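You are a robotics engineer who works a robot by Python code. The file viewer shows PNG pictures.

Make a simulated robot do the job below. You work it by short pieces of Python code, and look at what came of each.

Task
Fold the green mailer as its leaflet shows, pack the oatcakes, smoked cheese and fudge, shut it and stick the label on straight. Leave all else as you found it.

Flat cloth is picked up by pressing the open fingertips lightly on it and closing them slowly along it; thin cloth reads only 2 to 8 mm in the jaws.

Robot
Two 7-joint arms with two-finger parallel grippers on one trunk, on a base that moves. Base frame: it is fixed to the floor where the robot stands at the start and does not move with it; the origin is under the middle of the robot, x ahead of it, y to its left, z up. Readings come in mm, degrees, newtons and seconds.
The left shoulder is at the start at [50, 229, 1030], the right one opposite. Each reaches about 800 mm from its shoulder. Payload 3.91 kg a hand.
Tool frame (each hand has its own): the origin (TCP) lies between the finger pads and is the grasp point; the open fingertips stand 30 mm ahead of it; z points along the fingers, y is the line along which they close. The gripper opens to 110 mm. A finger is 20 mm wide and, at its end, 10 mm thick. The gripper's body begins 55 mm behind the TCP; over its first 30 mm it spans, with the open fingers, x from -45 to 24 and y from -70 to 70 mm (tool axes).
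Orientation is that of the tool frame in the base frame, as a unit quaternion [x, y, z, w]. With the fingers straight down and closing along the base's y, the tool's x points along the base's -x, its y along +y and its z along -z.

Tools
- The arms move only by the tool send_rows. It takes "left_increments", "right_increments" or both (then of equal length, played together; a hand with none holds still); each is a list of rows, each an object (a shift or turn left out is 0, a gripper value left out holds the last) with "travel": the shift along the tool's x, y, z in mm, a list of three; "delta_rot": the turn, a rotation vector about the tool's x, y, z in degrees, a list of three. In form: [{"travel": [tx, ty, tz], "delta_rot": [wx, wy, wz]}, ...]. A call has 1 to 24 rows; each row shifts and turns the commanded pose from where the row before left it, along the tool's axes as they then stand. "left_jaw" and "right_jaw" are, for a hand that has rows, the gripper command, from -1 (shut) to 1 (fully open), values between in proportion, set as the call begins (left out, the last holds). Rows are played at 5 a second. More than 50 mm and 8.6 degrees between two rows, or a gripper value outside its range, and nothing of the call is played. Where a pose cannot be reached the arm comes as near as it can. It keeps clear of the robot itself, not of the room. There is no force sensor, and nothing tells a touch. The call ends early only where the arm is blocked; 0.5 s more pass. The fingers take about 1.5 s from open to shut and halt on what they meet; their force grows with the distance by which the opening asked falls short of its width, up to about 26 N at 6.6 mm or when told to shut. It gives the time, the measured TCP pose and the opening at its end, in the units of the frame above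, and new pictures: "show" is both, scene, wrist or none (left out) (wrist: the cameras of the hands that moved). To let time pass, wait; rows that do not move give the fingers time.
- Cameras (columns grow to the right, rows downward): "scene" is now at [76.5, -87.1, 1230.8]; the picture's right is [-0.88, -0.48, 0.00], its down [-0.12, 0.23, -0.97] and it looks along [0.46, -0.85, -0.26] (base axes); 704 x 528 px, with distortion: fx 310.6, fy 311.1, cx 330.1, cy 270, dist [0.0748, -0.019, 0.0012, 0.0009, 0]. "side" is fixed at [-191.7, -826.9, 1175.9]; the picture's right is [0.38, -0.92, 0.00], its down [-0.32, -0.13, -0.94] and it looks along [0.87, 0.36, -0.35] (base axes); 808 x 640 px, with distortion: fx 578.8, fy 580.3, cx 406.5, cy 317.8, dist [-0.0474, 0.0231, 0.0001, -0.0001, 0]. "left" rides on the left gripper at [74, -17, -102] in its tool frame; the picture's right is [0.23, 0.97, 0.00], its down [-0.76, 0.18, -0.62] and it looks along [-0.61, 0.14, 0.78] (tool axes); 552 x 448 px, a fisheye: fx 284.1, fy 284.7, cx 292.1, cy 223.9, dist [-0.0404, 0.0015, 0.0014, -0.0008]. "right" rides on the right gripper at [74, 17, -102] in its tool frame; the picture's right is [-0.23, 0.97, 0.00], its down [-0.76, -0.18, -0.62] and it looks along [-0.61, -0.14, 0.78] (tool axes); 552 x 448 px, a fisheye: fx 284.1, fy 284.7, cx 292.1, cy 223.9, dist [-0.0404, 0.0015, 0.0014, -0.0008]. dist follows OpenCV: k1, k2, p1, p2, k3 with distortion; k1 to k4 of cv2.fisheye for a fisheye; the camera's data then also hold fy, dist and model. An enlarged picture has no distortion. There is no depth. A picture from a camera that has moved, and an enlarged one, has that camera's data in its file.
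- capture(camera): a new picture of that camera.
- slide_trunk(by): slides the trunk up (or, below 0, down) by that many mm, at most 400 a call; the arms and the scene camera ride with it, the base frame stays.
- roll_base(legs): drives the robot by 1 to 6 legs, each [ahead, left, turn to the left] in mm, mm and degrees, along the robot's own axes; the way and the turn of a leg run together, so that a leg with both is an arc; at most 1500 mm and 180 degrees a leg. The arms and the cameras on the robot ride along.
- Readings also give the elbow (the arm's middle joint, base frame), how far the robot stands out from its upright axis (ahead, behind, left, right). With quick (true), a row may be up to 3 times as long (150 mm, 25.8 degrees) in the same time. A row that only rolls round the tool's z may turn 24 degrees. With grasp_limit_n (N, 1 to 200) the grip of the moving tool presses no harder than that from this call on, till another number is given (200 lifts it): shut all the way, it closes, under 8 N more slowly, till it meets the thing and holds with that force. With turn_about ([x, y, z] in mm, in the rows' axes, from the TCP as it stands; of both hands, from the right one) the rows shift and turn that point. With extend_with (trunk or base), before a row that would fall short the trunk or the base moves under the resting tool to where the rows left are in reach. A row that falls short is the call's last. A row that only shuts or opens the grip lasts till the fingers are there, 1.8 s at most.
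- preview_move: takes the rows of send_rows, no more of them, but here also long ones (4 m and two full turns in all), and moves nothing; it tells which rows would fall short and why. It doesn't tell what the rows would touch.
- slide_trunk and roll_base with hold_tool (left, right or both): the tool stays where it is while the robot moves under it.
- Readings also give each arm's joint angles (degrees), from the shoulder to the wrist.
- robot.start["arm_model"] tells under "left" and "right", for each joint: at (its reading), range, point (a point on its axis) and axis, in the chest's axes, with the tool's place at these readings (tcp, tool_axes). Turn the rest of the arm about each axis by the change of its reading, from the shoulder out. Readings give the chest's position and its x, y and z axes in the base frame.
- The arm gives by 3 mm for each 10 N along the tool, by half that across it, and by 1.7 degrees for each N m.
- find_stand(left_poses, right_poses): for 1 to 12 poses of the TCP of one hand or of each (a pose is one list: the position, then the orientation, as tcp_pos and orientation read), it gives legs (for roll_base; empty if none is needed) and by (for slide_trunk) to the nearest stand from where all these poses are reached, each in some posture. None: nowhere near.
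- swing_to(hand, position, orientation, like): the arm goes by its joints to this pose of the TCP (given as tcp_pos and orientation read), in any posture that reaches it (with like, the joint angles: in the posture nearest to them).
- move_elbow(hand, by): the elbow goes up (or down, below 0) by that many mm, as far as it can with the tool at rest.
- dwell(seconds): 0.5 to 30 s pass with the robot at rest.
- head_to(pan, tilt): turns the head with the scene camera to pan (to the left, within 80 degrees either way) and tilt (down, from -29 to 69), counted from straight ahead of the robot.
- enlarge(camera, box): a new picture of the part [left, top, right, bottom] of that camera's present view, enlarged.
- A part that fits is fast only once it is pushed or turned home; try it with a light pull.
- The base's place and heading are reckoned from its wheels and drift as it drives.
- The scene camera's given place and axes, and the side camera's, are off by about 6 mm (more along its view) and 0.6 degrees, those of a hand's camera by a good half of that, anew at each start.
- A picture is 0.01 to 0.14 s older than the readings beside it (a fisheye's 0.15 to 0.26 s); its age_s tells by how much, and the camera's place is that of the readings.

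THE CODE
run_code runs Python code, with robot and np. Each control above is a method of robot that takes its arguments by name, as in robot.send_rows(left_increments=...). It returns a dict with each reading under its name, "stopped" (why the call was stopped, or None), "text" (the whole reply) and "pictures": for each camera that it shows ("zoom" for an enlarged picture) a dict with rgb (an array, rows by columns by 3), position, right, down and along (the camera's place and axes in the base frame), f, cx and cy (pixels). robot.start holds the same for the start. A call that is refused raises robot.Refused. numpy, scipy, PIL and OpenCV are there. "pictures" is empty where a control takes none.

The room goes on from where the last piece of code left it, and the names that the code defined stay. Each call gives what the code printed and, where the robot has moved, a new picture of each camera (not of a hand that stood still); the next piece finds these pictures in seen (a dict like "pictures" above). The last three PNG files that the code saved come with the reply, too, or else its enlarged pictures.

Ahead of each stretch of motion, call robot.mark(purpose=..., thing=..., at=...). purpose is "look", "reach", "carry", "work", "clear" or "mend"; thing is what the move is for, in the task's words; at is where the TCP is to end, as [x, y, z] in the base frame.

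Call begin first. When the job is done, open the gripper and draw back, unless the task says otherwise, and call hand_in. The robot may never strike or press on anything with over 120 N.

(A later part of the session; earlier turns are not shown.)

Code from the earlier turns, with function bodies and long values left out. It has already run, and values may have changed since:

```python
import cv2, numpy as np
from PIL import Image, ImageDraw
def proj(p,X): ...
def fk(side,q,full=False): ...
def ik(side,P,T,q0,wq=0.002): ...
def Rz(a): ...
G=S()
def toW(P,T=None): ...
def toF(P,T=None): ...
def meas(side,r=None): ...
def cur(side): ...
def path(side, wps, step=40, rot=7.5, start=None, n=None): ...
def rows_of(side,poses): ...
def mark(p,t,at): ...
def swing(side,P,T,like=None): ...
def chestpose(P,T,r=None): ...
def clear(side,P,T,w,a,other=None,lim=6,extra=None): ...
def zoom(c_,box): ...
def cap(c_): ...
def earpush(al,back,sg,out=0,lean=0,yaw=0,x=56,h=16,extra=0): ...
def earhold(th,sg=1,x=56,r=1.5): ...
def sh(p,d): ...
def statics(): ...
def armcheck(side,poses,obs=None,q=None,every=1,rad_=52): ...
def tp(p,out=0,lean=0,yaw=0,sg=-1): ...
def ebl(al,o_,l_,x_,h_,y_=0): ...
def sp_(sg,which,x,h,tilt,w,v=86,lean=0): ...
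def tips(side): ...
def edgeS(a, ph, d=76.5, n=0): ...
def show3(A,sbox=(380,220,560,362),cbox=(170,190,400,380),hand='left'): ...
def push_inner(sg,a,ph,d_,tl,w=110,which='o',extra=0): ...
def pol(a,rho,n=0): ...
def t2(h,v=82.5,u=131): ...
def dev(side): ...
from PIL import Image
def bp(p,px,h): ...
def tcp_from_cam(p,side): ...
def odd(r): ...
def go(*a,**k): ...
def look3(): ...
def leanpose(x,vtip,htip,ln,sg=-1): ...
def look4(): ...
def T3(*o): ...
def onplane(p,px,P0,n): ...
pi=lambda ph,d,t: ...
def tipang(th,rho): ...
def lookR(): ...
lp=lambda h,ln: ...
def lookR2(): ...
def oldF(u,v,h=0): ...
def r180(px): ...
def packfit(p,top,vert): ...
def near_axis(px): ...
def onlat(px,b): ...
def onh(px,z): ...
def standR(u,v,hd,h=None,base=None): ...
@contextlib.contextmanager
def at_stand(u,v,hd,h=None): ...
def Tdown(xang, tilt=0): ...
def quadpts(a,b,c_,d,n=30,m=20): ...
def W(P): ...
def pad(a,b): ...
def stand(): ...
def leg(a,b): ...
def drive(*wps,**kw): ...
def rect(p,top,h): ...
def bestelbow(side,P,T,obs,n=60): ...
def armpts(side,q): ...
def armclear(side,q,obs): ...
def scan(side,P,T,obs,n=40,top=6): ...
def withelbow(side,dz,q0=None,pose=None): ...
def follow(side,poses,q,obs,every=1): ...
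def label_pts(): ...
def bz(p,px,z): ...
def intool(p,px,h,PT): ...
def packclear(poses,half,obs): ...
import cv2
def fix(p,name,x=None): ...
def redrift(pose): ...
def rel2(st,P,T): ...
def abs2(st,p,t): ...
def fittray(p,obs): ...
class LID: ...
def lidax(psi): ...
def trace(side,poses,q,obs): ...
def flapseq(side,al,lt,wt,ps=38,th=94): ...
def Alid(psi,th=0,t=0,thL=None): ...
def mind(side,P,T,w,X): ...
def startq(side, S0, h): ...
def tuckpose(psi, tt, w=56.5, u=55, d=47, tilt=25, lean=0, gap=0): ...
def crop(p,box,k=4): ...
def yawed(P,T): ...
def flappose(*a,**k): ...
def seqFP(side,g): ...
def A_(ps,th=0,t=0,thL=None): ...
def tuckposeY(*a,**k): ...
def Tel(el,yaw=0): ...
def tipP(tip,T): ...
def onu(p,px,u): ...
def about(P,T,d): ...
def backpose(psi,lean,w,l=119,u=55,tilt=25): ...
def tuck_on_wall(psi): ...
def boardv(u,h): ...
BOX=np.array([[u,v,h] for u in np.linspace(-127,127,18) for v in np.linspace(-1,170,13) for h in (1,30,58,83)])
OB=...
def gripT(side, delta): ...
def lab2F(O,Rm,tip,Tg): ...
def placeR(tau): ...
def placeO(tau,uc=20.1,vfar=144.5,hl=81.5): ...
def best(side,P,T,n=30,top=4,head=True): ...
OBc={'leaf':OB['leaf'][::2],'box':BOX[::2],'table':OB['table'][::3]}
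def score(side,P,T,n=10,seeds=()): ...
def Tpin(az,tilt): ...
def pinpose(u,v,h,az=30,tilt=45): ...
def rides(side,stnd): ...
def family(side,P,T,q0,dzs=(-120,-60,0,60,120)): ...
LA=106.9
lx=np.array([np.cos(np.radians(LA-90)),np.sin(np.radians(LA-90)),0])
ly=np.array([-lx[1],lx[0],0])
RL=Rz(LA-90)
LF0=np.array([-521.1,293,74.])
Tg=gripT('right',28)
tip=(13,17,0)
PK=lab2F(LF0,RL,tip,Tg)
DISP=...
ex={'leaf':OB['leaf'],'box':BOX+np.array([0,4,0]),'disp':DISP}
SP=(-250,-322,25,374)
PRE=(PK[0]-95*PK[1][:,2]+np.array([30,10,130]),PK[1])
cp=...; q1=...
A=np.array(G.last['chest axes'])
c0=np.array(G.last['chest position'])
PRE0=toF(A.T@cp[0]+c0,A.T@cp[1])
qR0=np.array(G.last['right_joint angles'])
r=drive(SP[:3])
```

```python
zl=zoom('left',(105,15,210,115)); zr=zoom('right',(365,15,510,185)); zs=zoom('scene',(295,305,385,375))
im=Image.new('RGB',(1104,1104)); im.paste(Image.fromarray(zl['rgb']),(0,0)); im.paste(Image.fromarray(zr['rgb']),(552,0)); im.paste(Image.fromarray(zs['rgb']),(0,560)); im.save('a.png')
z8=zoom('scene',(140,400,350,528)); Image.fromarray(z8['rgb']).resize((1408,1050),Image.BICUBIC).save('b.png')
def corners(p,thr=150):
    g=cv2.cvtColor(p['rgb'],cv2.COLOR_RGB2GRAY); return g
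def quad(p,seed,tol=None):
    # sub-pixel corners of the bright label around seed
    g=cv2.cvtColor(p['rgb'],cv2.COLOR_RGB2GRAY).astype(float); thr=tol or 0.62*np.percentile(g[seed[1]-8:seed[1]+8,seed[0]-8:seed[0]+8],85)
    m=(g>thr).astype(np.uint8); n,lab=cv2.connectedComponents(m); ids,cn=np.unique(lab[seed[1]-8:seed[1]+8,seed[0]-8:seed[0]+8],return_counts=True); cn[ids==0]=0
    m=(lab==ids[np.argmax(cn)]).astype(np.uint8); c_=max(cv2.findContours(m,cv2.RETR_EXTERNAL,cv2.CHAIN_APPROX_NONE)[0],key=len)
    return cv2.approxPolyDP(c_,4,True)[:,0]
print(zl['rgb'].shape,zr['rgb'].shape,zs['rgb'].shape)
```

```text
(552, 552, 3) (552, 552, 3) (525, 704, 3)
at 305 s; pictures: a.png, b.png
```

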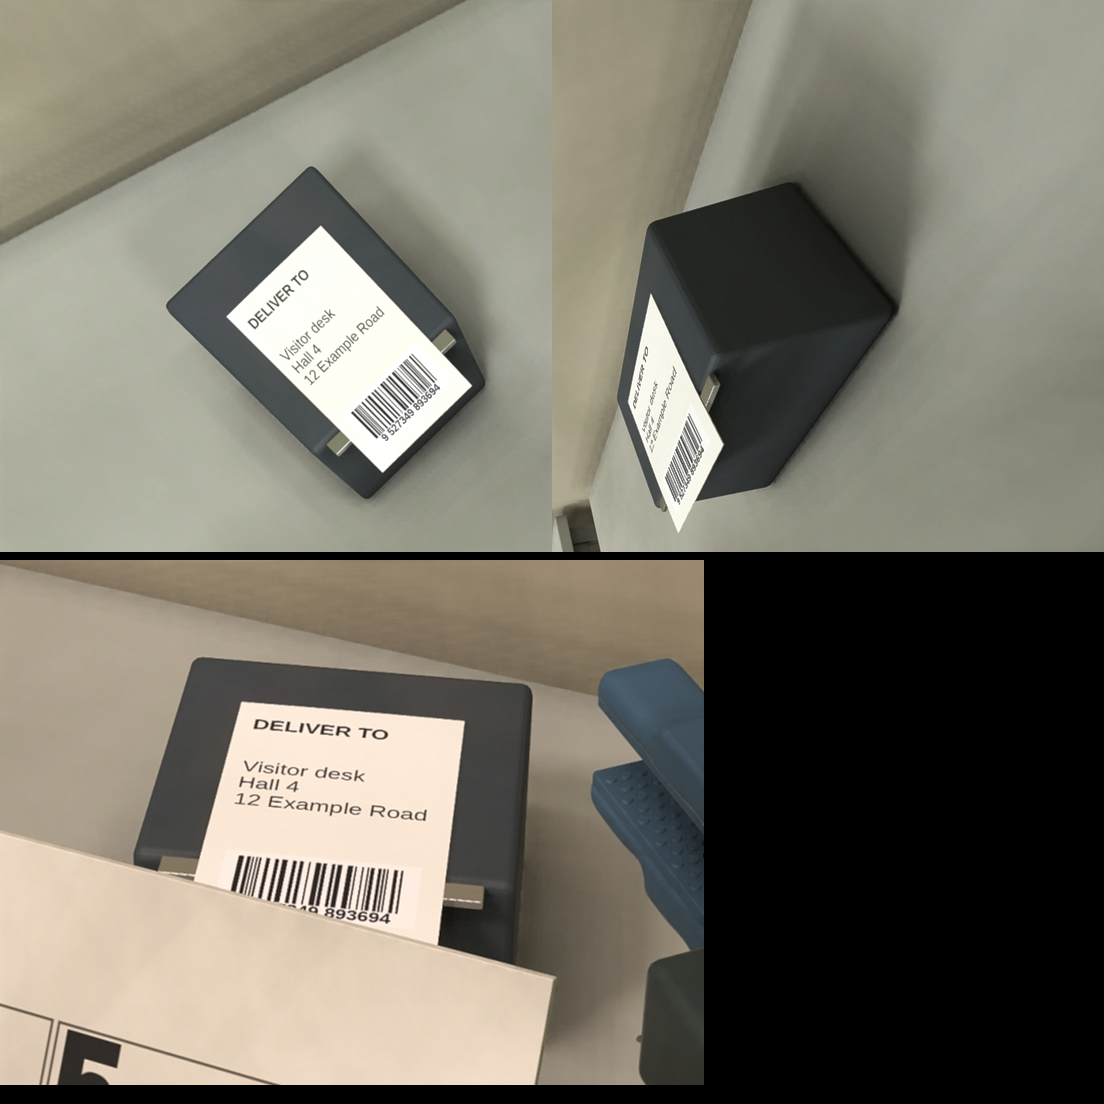

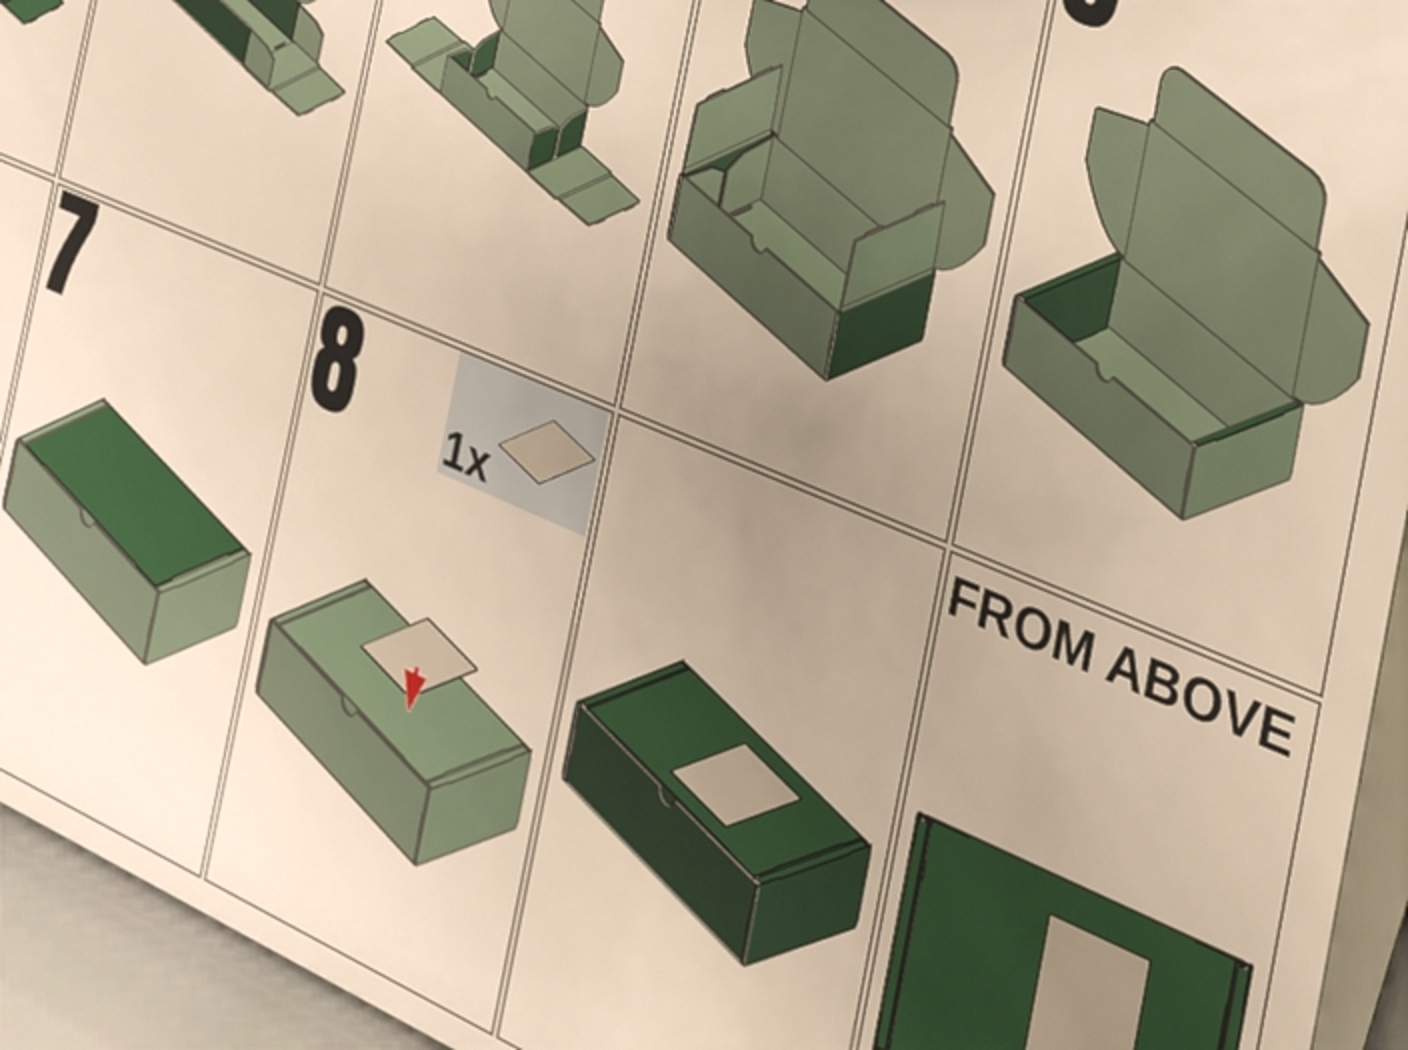

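```python
L_,R_,S_=fix(zl,'left'),fix(zr,'right'),fix(zs,'scene')
ql=quad(zl,(370,340)); qr=quad(zr,(115,420)); print(ql.tolist(),qr.tolist())
cl={'FL':(383,473),'FR':(472,385),'BR':(321,226),'BL':(227,316)}; cr={'FL':(126.5,532),'FR':(171.5,443),'BR':(99,293),'BL':(76,402)}
LC={}
for k in cl:
    X,e=T3((L_,*cl[k]),(R_,*cr[k])); LC[k]=X; print(k,X,e,bp(L_,cl[k],74),bp(R_,cr[k],74))
print(bp(S_,(241,142),74),bp(S_,(464.5,160),74))
print('bar',T3((L_,456,342),(R_,164,381)), 'leaf corner',T3((S_,556,418),(fix(cap('left'),'left'),318,100)))
```

```text
[[320, 226], [227, 317], [349, 439], [337, 454], [351, 441], [383, 471], [471, 385], [441, 353], [453, 340], [440, 351]] [[67, 237], [22, 279], [9, 283], [0, 274], [0, 508], [36, 498], [49, 551], [163, 551], [176, 537], [201, 528], [200, 507], [190, 493], [142, 501], [171, 444], [99, 294], [76, 403], [116, 509], [110, 512], [101, 504], [66, 406], [41, 484], [33, 488], [28, 482], [31, 419], [50, 401], [54, 371], [72, 327], [69, 311], [77, 309], [78, 278], [71, 273], [67, 279], [72, 255], [64, 243]]
FL [-543.5  284.    76.9] [1.5, 1.5] [-543.8  283.8   74. ] [-552.9  287.5   74. ]
FR [-470.6  305.    77.4] [1.2, 1.2] [-470.6  305.6   74. ] [-478.1  309.1   74. ]
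BR [-502.3  413.4   77.9] [0.8, 0.8] [-502.7  415.5   74. ] [-511.7  421.7   74. ]
BL [-574.6  392.4   78.1] [0.7, 0.7] [-575.5  394.6   74. ] [-587.4  400.1   74. ]
[-577.8  397.2   74. ] [-504.7  419.    74. ]
bar (array([-466.1,  332. ,   75.7]), [2.2, 2.2]) leaf corner (array([-379.2,  102.1,  268.2]), [0.6, 0.6])
at 305 s; pictures: none, as the robot has not moved
```

```python
def setlabel(O,a):
    global LA,lx,ly,RL,LF0,PK,DISP,ex
    LA=a; lx=np.array([np.cos(np.radians(LA-90)),np.sin(np.radians(LA-90)),0]); ly=np.array([-lx[1],lx[0],0]); RL=Rz(LA-90); LF0=np.array(O,float); PK=lab2F(LF0,RL,tip,Tg)
    DISP=np.array([LF0*[1,1,0]+lx*a_+ly*b+np.array([0,0,h]) for a_ in np.linspace(-60,60,16) for b in np.linspace(31.5,137,9) for h in (2,25,50,62,73)]+[LF0+lx*a_+ly*25.5+np.array([0,0,h]) for a_ in np.linspace(-50,50,40) for h in (-1,-4)])
    ex={'leaf':OB['leaf']+np.array([11,0,0]),'box':BOX+np.array([10,2,0]),'disp':DISP}
setlabel((-507,294.6,76),106.4)
OBp={'leaf':ex['leaf'][::2],'box':ex['box'][::2],'table':OBc['table']}
SO=(PK[0]-45*PK[1][:,2]+np.array([0,0,3]),PK[1])
R=path('right',[((PK[0]-72*PK[1][:,2]+np.array([4,4,38])),PK[1]),SO],step=32)
for P,T in R: print(P.round(),clear('right',P,T,26,None,lim=45,extra=ex))
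q=follow('right',R,np.array(G.last['right_joint angles']),OBp,1)
t=robot.preview_move(right_increments=rows_of('right',R))['text']; print(t)
if 'every row' in t:
    mark('reach','label',PK[0]); r=go(R=R,rw=26); print(armclear('right',np.array(r['right_joint angles']),OBp))
    zr=zoom('right',(170,30,420,260)); zl=zoom('left',(105,10,260,135))
    im=Image.new('RGB',(1104,552)); im.paste(Image.fromarray(zl['rgb']),(0,0)); im.paste(Image.fromarray(zr['rgb']),(552,0)); im.save('a.png')
```

```text
[-396.  243.  182.] 
[-405.  244.  159.] 
[-415.  245.  137.] 
[-424.  246.  114.] 
[-435.  253.   96.] body/leaf:34 rail/table:37.7 body/table:35.7
[-447.  261.   79.] rail/leaf:45 body/leaf:21 conn/leaf:38 neck/leaf:38 wrist/leaf:30 f+/disp:42 rail/table:20.2 body/table:18.2 conn/table:40.2 neck/table:42.2 wrist/table:32.2 cam/table:40.2
0 [-396.  243.  182.] err 0.0 [  80.   39. -115.  106.  -36.  -57.   33.] [  2. 120. 323.] {'leaf': 65, 'box': 129, 'table': 128}
1 [-405.  244.  159.] err 0.0 [  78.   36. -115.  101.  -39.  -58.   35.] [-12. 120. 309.] {'leaf': 61, 'box': 116, 'table': 106}
2 [-415.  245.  137.] err 0.0 [  75.   33. -115.   97.  -41.  -58.   37.] [-26. 118. 295.] {'leaf': 59, 'box': 104, 'table': 83}
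3 [-424.  246.  114.] err 0.0 [  72.   30. -115.   92.  -43.  -58.   39.] [-41. 115. 281.] {'leaf': 59, 'box': 93, 'table': 61}
4 [-435.  253.   96.] err 0.0 [  70.   27. -115.   86.  -44.  -57.   42.] [-57. 112. 270.] {'leaf': 63, 'box': 88, 'table': 42}
5 [-447.  261.   79.] err 0.0 [  68.   23. -115.   79.  -46.  -56.   45.] [-73. 108. 258.] {'leaf': 45, 'box': 84, 'table': 24}
every row is in reach
left  P[-467.    28.   404.3] dev[0.  0.  0.2] rot[0. 0. 0.] w=0.1 q=[ 139.   40. -111.  112.  -52.   56.    0.] el=[-717. -291.  556.]
right P[-448.1  259.6   78. ] dev[-1.3 -1.4 -1. ] rot[0.1 0.1 0.1] w=26.5 q=[  68.   23. -114.   79.  -46.  -55.   44.] el=[-73. 108. 252.]
t 306.4 stopped None chest [-247.4 -318.8  371.4]
({'leaf': 42, 'box': 81, 'table': 22}, array([-73., 108., 253.]))
at 306 s; pictures: scene, right, side, a.png
```

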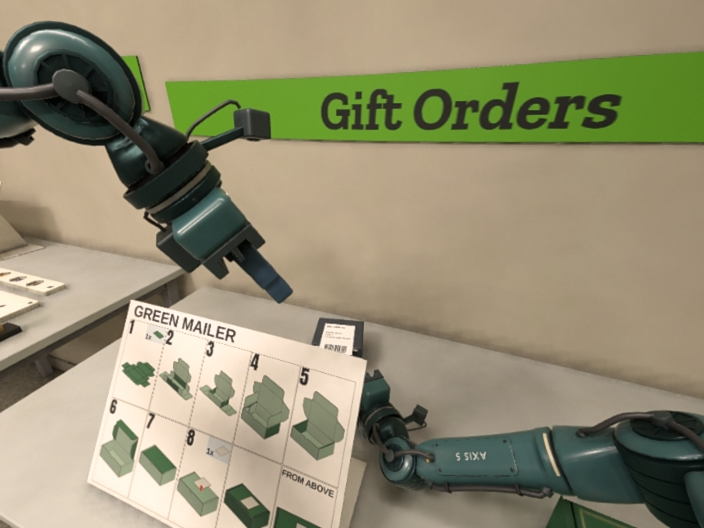

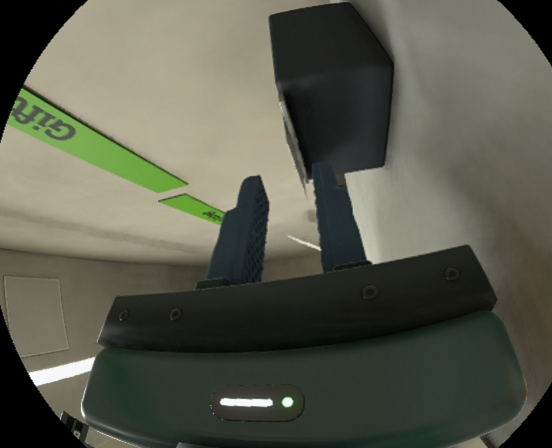

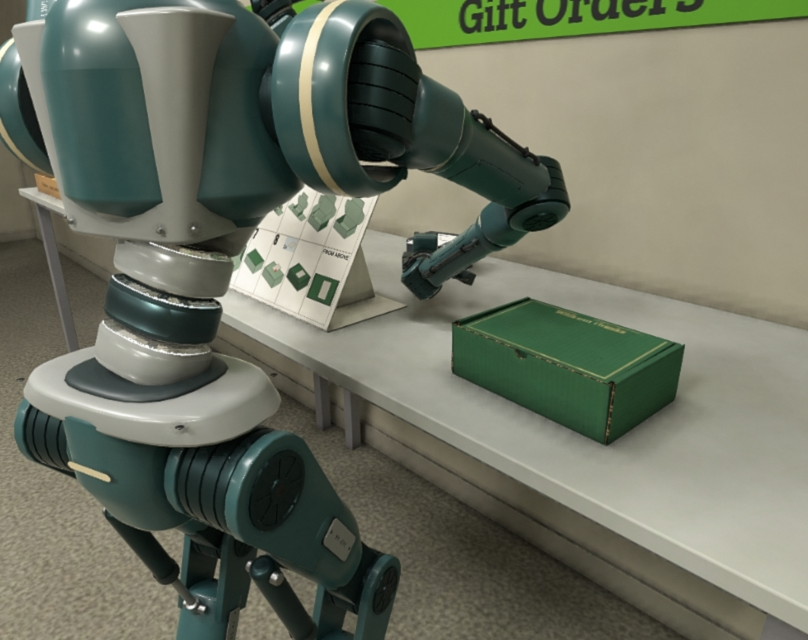

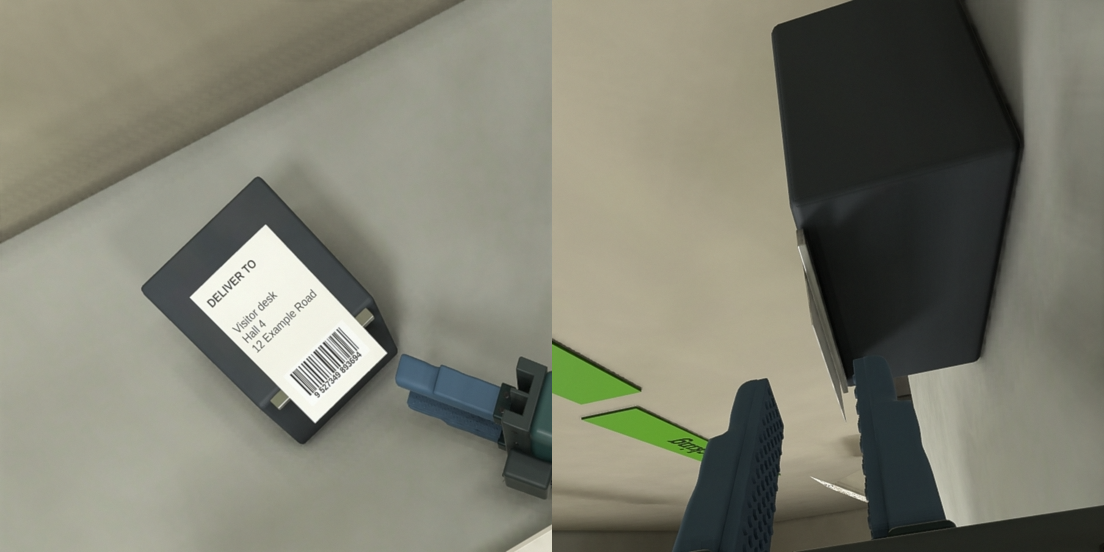

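```python
zr=zoom('right',(255,90,345,205)); R2=fix(zr,'right'); L2=fix(zl,'left')
def drawpts(im,q,X,col=(255,0,0),closed=True):
    dd=ImageDraw.Draw(im); px=proj(q,toW(np.array(X,float))); k=im.size[0]/q['rgb'].shape[1]; px=[tuple((x+0.5)*k) for x in px]
    dd.line(px+([px[0]] if closed else []),fill=col); return im
def labq(O,Rm,Ln=114.8): return [O+Rm@np.array(c_) for c_ in ((-38.15,0,0),(38.15,0,0),(38.15,Ln,0),(-38.15,Ln,0))]
im1=Image.fromarray(zr['rgb']).point(lambda x:min(255,int(255*(x/255)**0.6))).resize((1104,1104),Image.BICUBIC); drawpts(im1,R2,labq(LF0,RL,25)); im1.save('a.png')
P,T=toF(*meas('right'))
im2=Image.fromarray(zl['rgb']).resize((1104,1104),Image.BICUBIC); drawpts(im2,L2,labq(LF0-[0,0,2],RL)); drawpts(im2,L2,[P+T@np.array(c_) for c_ in ((-10,-23.2,30),(10,-23.2,30),(10,-23.2,0),(-10,-23.2,0))]); im2.save('b.png')
```

```text
at 306 s; pictures: a.png, b.png
```

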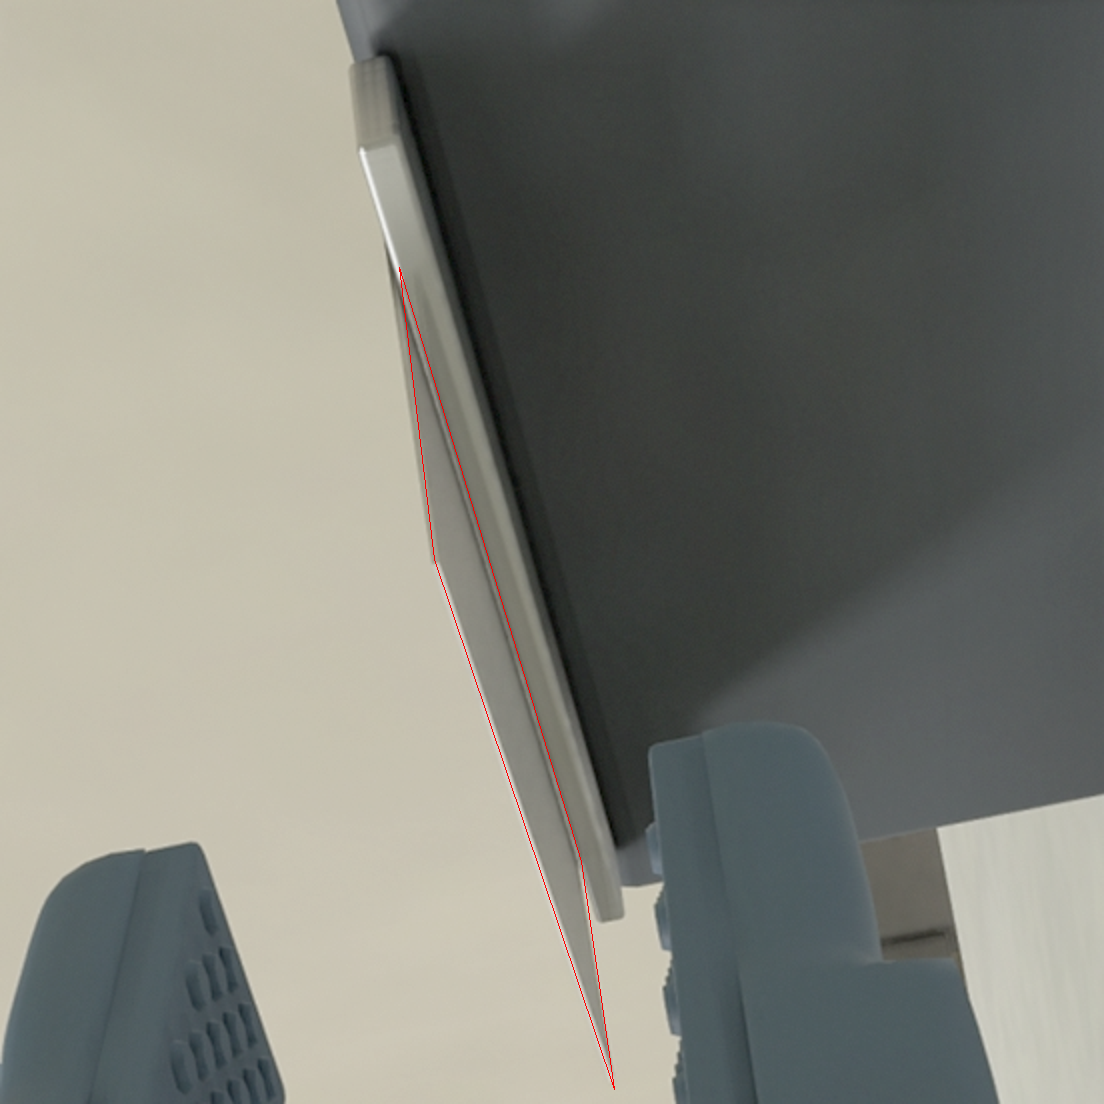

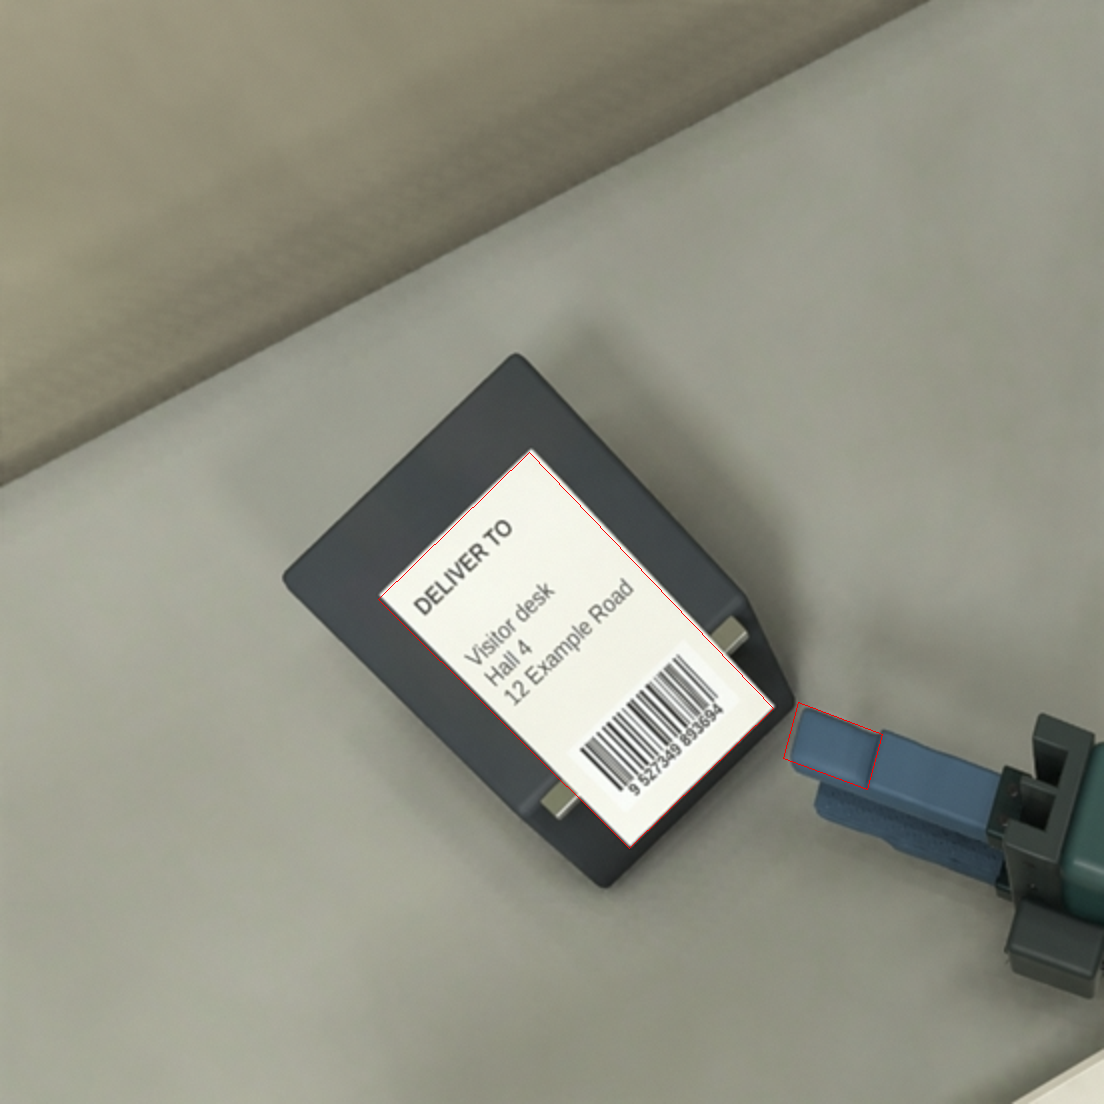

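```python
tg=(PK[0]+np.array([0.8,0.6,1.0]),PK[1])
r=go(R=path('right',[tg],step=16),rw=12); print(toF(*meas('right'))[0]-PK[0])
zr=zoom('right',(235,90,365,240)); R2=fix(zr,'right'); zl=zoom('left',(105,10,260,135)); L2=fix(zl,'left')
im1=Image.fromarray(zr['rgb']).point(lambda x:min(255,int(255*(x/255)**0.6))); drawpts(im1,R2,labq(LF0,RL,25))
im=Image.new('RGB',(1104,552)); im.paste(Image.fromarray(zl['rgb']),(0,0)); im.paste(im1,(552,0)); im.resize((1656,828),Image.BICUBIC).save('a.png')
```

```text
left  P[-467.    27.9  404.2] dev[ 0.  -0.1  0.1] rot[0. 0. 0.] w=0.1 q=[ 139.   40. -111.  112.  -52.   56.    0.] el=[-716. -288.  555.]
right P[-478.8  294.3   75.9] dev[-1.3  0.5 -1.1] rot[0.1 0.1 0. ] w=12.3 q=[  68.   16. -114.   66.  -47.  -49.   50.] el=[-109.  101.  249.]
t 307.5 stopped None chest [-245.7 -319.6  373.1]
[-0.46  1.13 -0.1 ]
at 307 s; pictures: scene, right, side, a.png
```

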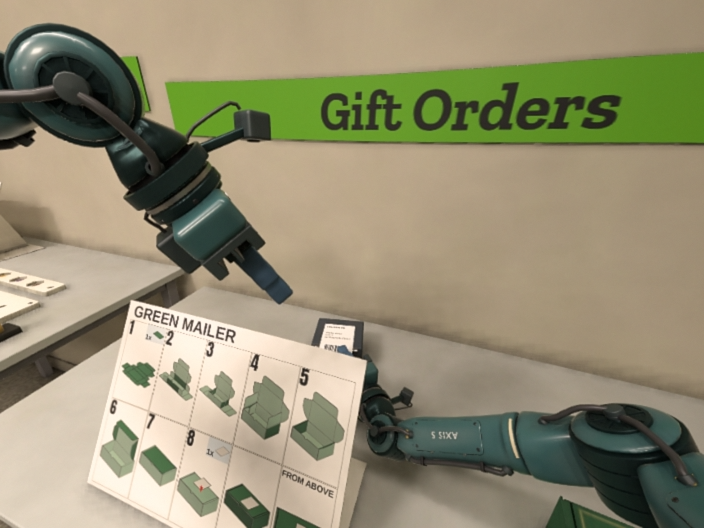

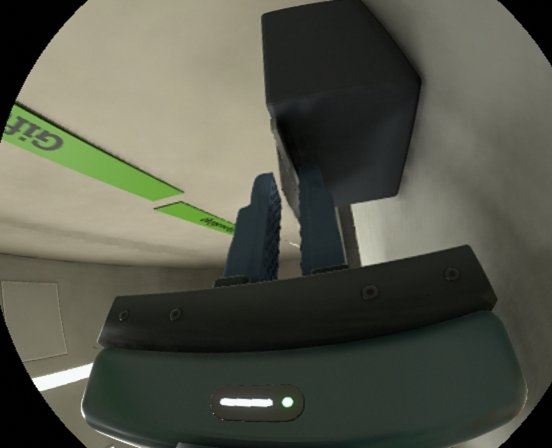

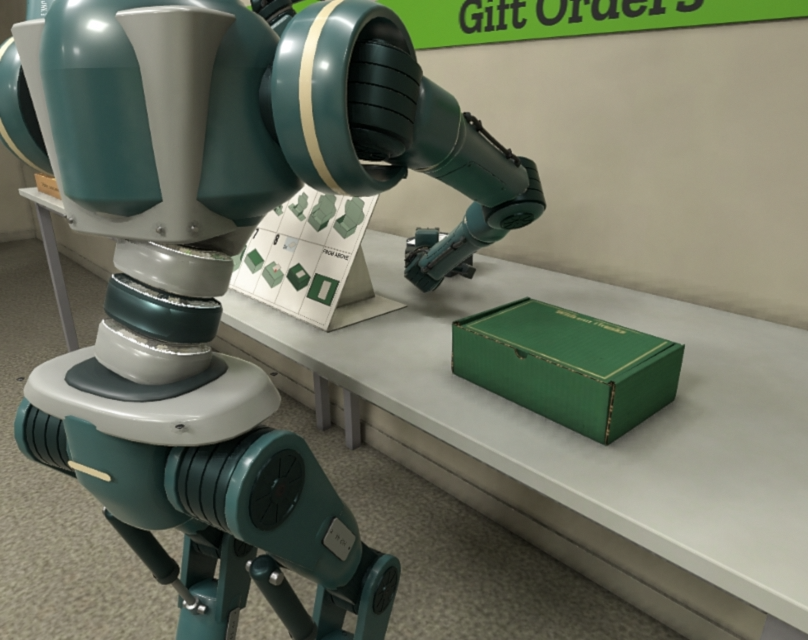

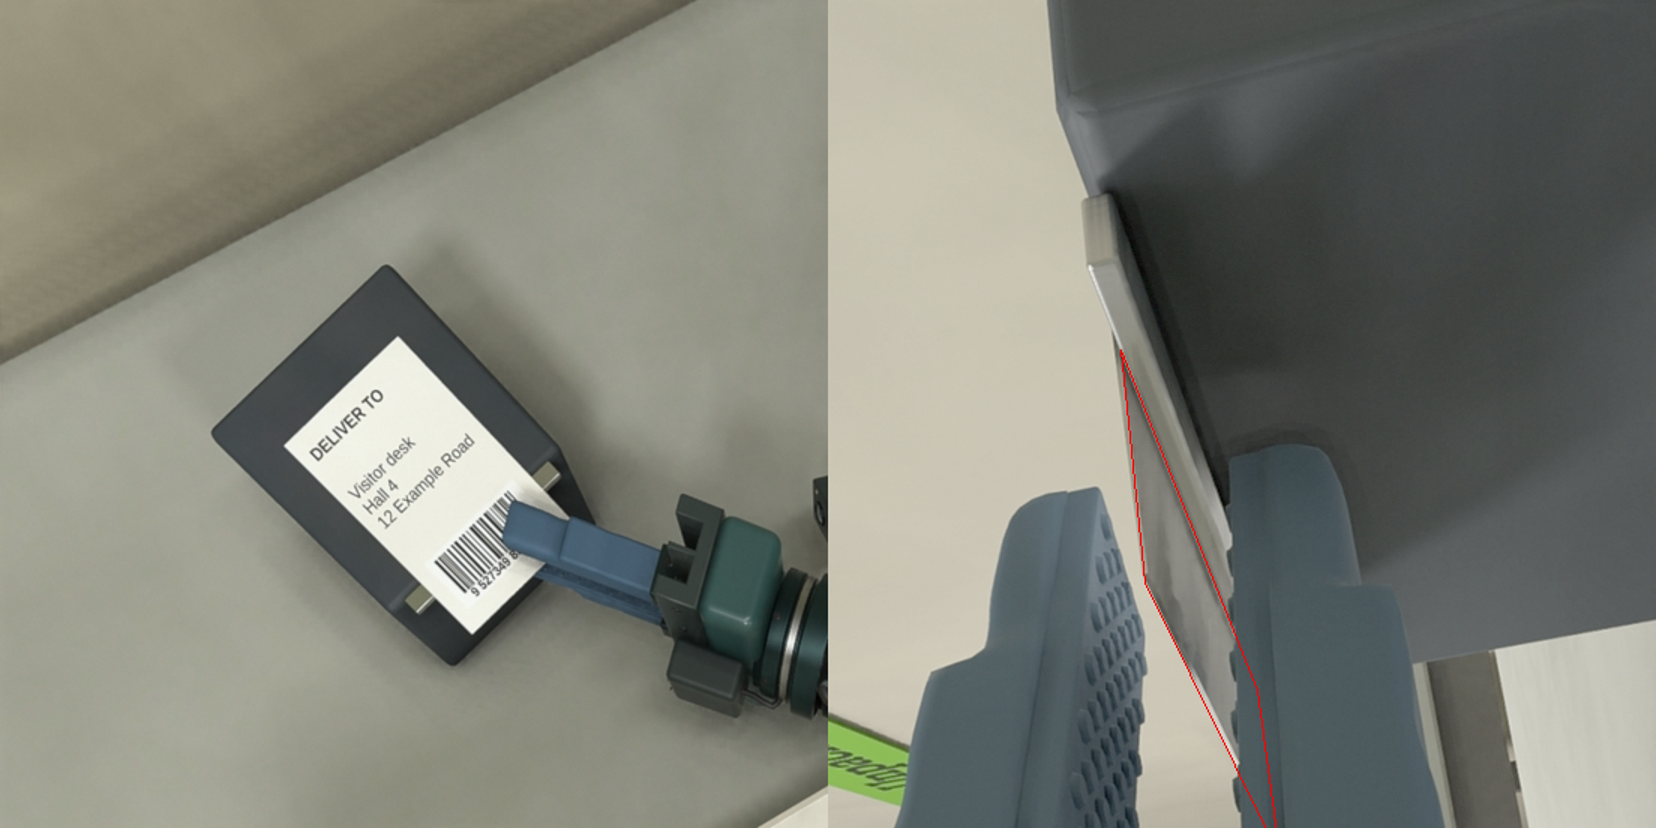

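```python
r=go(R=[cur('right')]*2,rw=0)
zr=zoom('right',(235,90,365,240)); R2=fix(zr,'right'); zl=zoom('left',(105,10,260,135)); L2=fix(zl,'left')
im1=Image.fromarray(zr['rgb']).point(lambda x:min(255,int(255*(x/255)**0.6))); drawpts(im1,R2,labq(LF0,RL,25))
im=Image.new('RGB',(1104,552)); im.paste(Image.fromarray(zl['rgb']),(0,0)); im.paste(im1,(552,0)); im.resize((1656,828),Image.BICUBIC).save('a.png')
GRIP=toF(*meas('right'))
```

```text
left  P[-467.    27.8  404.2] dev[-0.  -0.2  0.1] rot[0. 0. 0.] w=0.1 q=[ 139.   40. -111.  112.  -52.   56.    0.] el=[-716. -288.  555.]
right P[-477.6  293.4   77.1] dev[-0.1 -0.3  0.1] rot[0.3 0.  0.1] w=0.3 q=[  68.   16. -114.   66.  -47.  -49.   50.] el=[-109.  101.  249.]
t 308.4 stopped None chest [-245.8 -319.7  373.1]
at 308 s; pictures: scene, right, side, a.png
```

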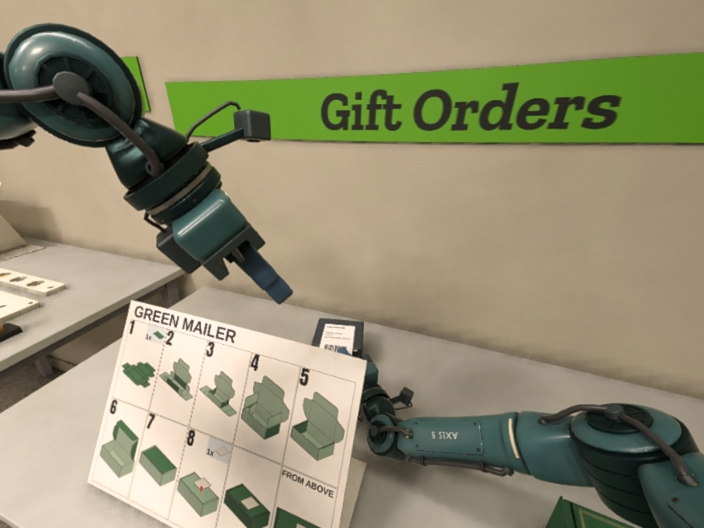

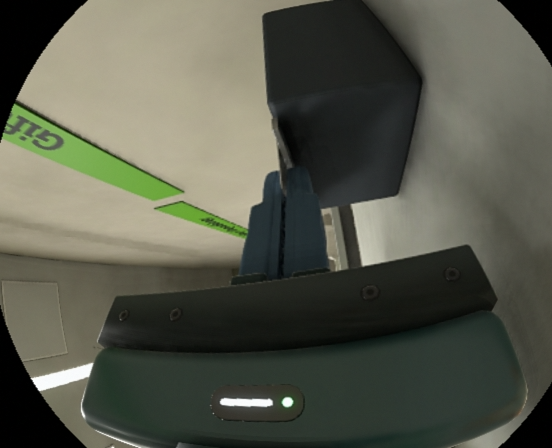

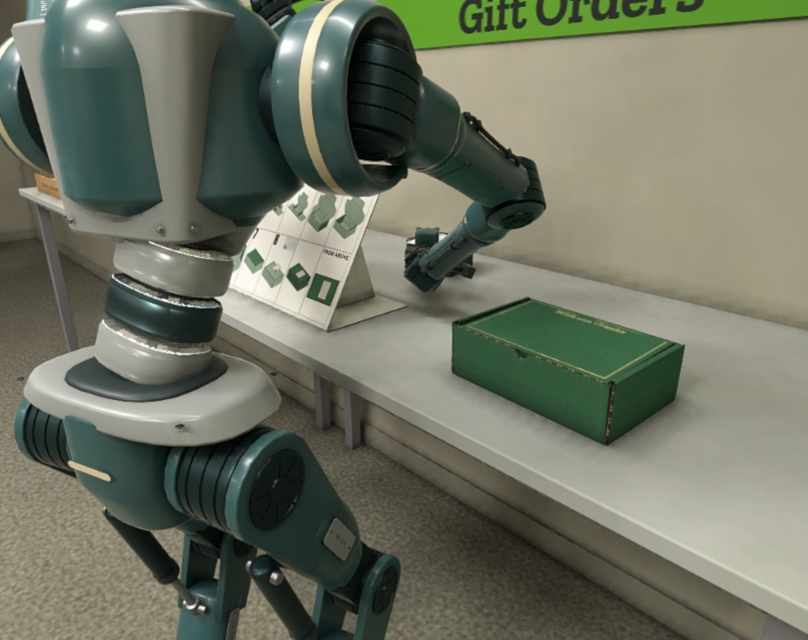

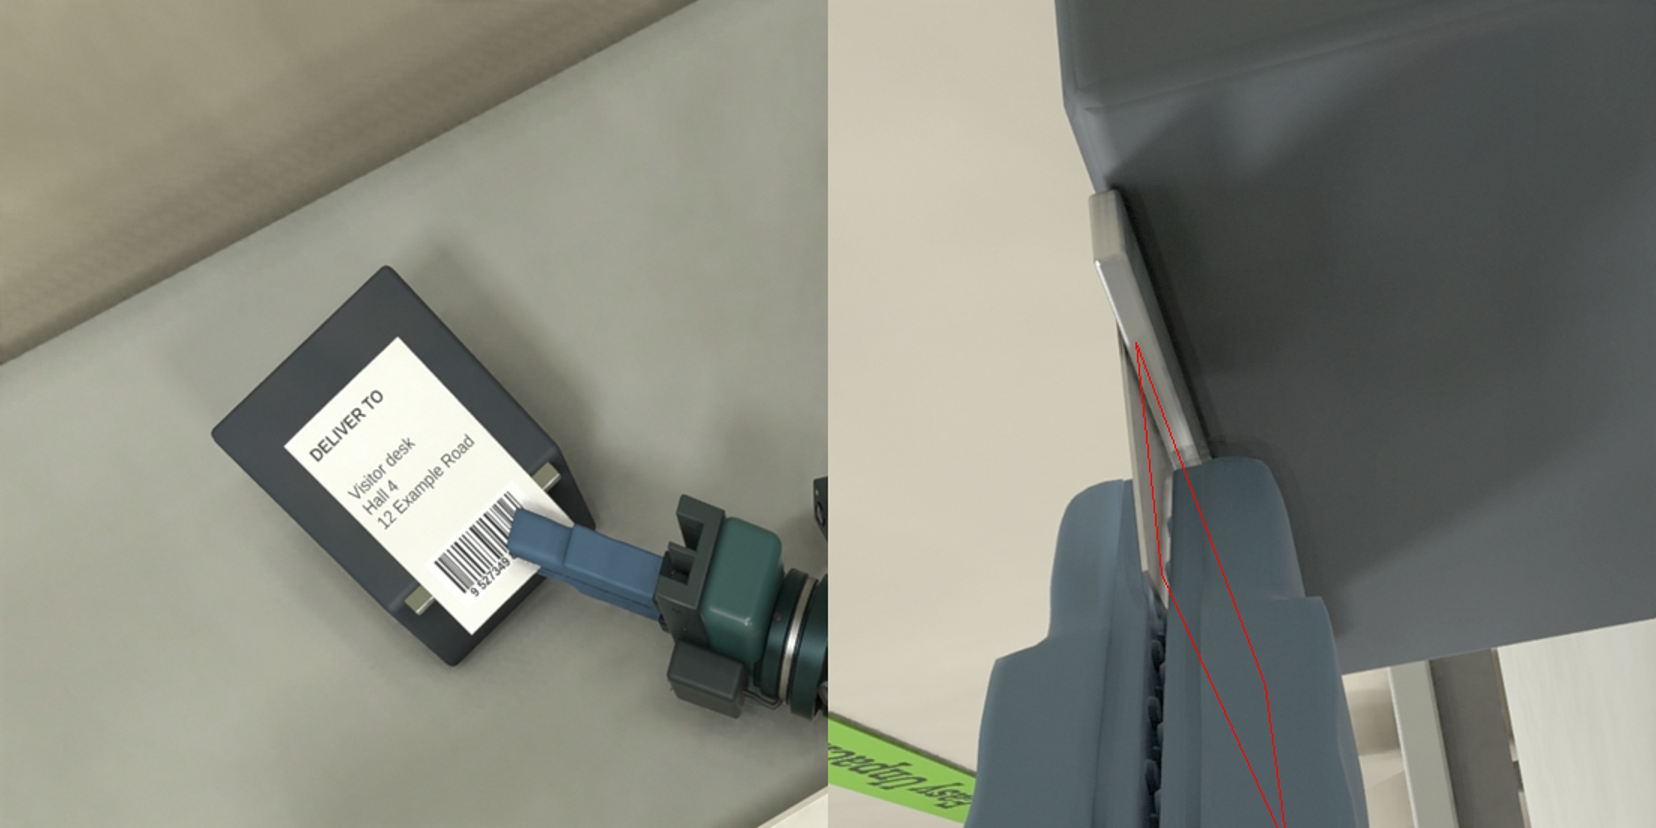

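```python
P,T=cur('right'); tg=(P-16*ly+np.array([0,0,6]),T)
print(clear('right',*tg,0,None,lim=40,extra=ex))
mark('carry','label',tg[0]); r=go(R=path('right',[tg],step=5))
zr=zoom('right',(215,0,385,240)); R2=fix(zr,'right'); zl=zoom('left',(105,10,260,135)); L2=fix(zl,'left')
def held(PT=None):
    P,T=PT or toF(*meas('right')); return P+T@LH[0],T@LH[1]
LH=(GRIP[1].T@(LF0+[0,0,1]-GRIP[0]),GRIP[1].T@RL)
im1=Image.fromarray(zr['rgb']).point(lambda x:min(255,int(255*(x/255)**0.6))); drawpts(im1,R2,labq(*held()))
im=Image.new('RGB',(1104,552)); im.paste(drawpts(Image.fromarray(zl['rgb']),L2,np.array(labq(*held()))-[0,0,2]),(0,0)); im.paste(im1,(552,0)); im.resize((1656,828),Image.BICUBIC).save('a.png')
```

```text
body/leaf:38 wrist/leaf:32 f+/disp:18 f-/disp:20 rail/table:24.2 body/table:22.2 wrist/table:36.2
left  P[-467.    28.   404.2] dev[0.  0.  0.1] rot[0. 0. 0.] w=0.1 q=[ 139.   40. -111.  112.  -52.   56.    0.] el=[-713. -291.  556.]
right P[-473.1  278.7   83.2] dev[-0.1  0.3  0.2] rot[-0.  -0.1  0. ] w=0.3 q=[  68.   19. -113.   72.  -46.  -52.   46.] el=[-97. 103. 256.]
t 309.6 stopped None chest [-245.8 -319.5  373.1]
at 310 s; pictures: scene, right, side, a.png
```

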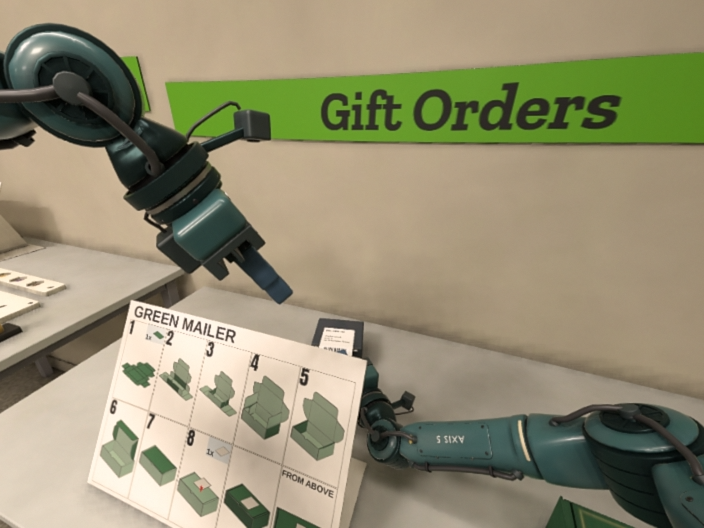

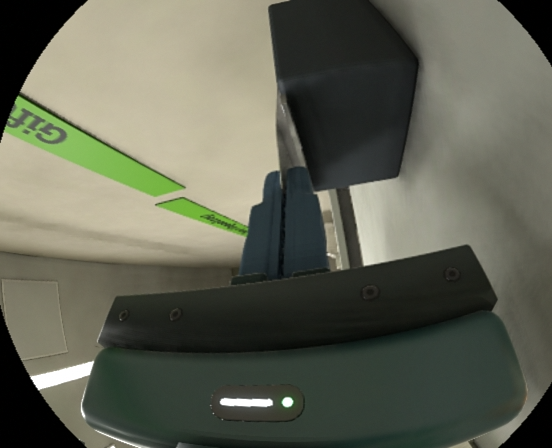

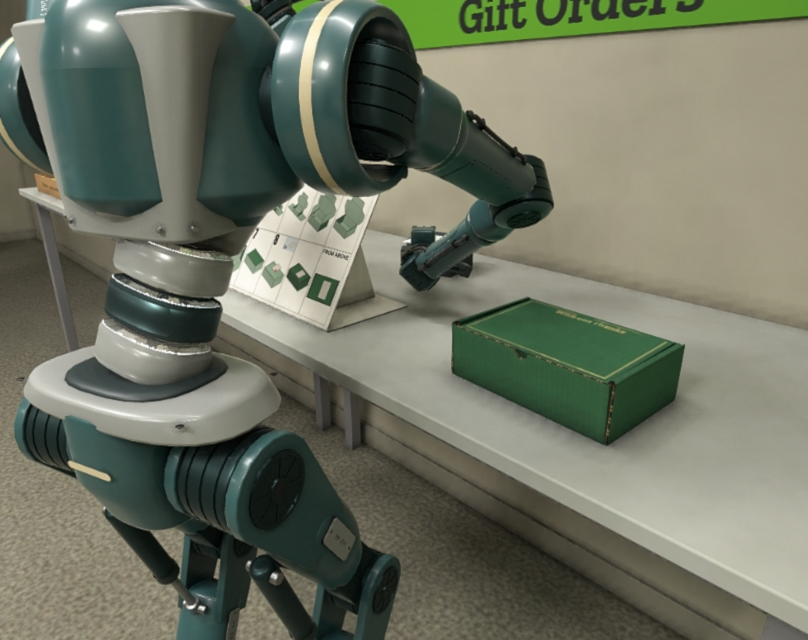

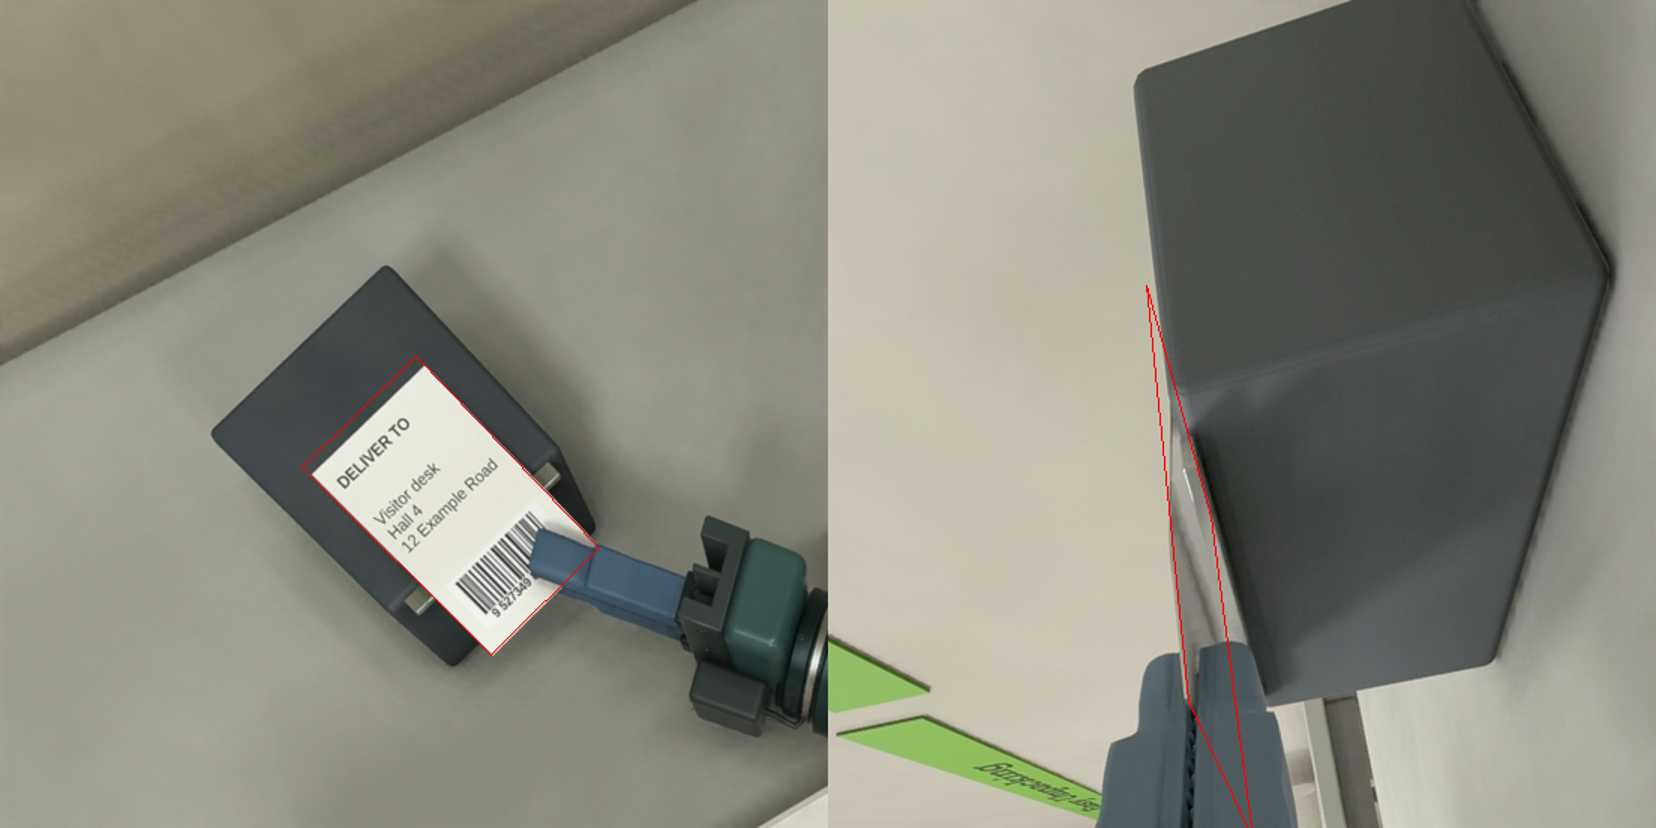

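```python
P,T=cur('right')
R=path('right',[(P+np.array([10,-14,30]),T,15),(P+np.array([60,-24,112]),T)],step=30)
for P_,T_ in R: print(P_.round(),clear('right',P_,T_,0,None,lim=50,extra=ex))
q=follow('right',R,np.array(G.last['right_joint angles']),OBp,2)
mark('carry','label',R[-1][0]); r=go(R=R)
zr=zoom('right',(200,0,420,260)); R2=fix(zr,'right'); zl=zoom('left',(105,0,300,135)); L2=fix(zl,'left'); zs=zoom('scene',(300,280,440,390))
im1=Image.fromarray(zr['rgb']).point(lambda x:min(255,int(255*(x/255)**0.6))); drawpts(im1,R2,labq(*held()))
im=Image.new('RGB',(1104,552)); im.paste(drawpts(Image.fromarray(zl['rgb']),L2,np.array(labq(*held()))-[0,0,2]),(0,0)); im.paste(im1,(552,0)); im.resize((1656,828),Image.BICUBIC).save('a.png')
drawpts(Image.fromarray(zs['rgb']),fix(zs,'scene'),labq(*held())).save('b.png')
```

```text
[-470.  274.   93.] body/leaf:41 wrist/leaf:42 f+/disp:25 f-/disp:29 F+/disp:50 rail/table:34.2 body/table:32.2 wrist/table:46.2
[-466.  269.  103.] body/leaf:46 wrist/leaf:41 f+/disp:34 f-/disp:40 rail/table:44.2 body/table:42.2
[-463.  264.  113.] wrist/leaf:37 f+/disp:44
[-451.  262.  134.] wrist/leaf:37
[-438.  259.  154.] wrist/leaf:36
[-426.  257.  174.] neck/leaf:49 wrist/leaf:36
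[-413.  254.  195.] neck/leaf:49 wrist/leaf:42
0 [-470.  274.   93.] err 0.0 [  69.   20. -113.   75.  -44.  -52.   44.] [-89. 108. 261.] {'leaf': 45, 'box': 99, 'table': 38}
2 [-463.  264.  113.] err 0.0 [  72.   23. -113.   82.  -41.  -54.   40.] [-76. 114. 273.] {'leaf': 51, 'box': 109, 'table': 58}
4 [-438.  259.  154.] err 0.0 [  76.   30. -113.   93.  -37.  -55.   35.] [-42. 122. 300.] {'leaf': 45, 'box': 125, 'table': 99}
6 [-413.  254.  195.] err 0.0 [  81.   36. -113.  103.  -33.  -55.   31.] [-10. 124. 327.] {'leaf': 51, 'box': 145, 'table': 140}
left  P[-467.2   27.9  404.2] dev[-0.2 -0.1  0.1] rot[0. 0. 0.] w=0.1 q=[ 139.   40. -111.  112.  -52.   56.    0.] el=[-713. -291.  552.]
right P[-413.7  253.7  196.2] dev[-0.7 -0.7  1.2] rot[-0.1 -0.1  0. ] w=0.3 q=[  82.   36. -113.  103.  -33.  -55.   32.] el=[-13. 126. 324.]
t 311.4 stopped None chest [-245.8 -319.5  373.2]
at 311 s; pictures: scene, right, side, a.png, b.png
```

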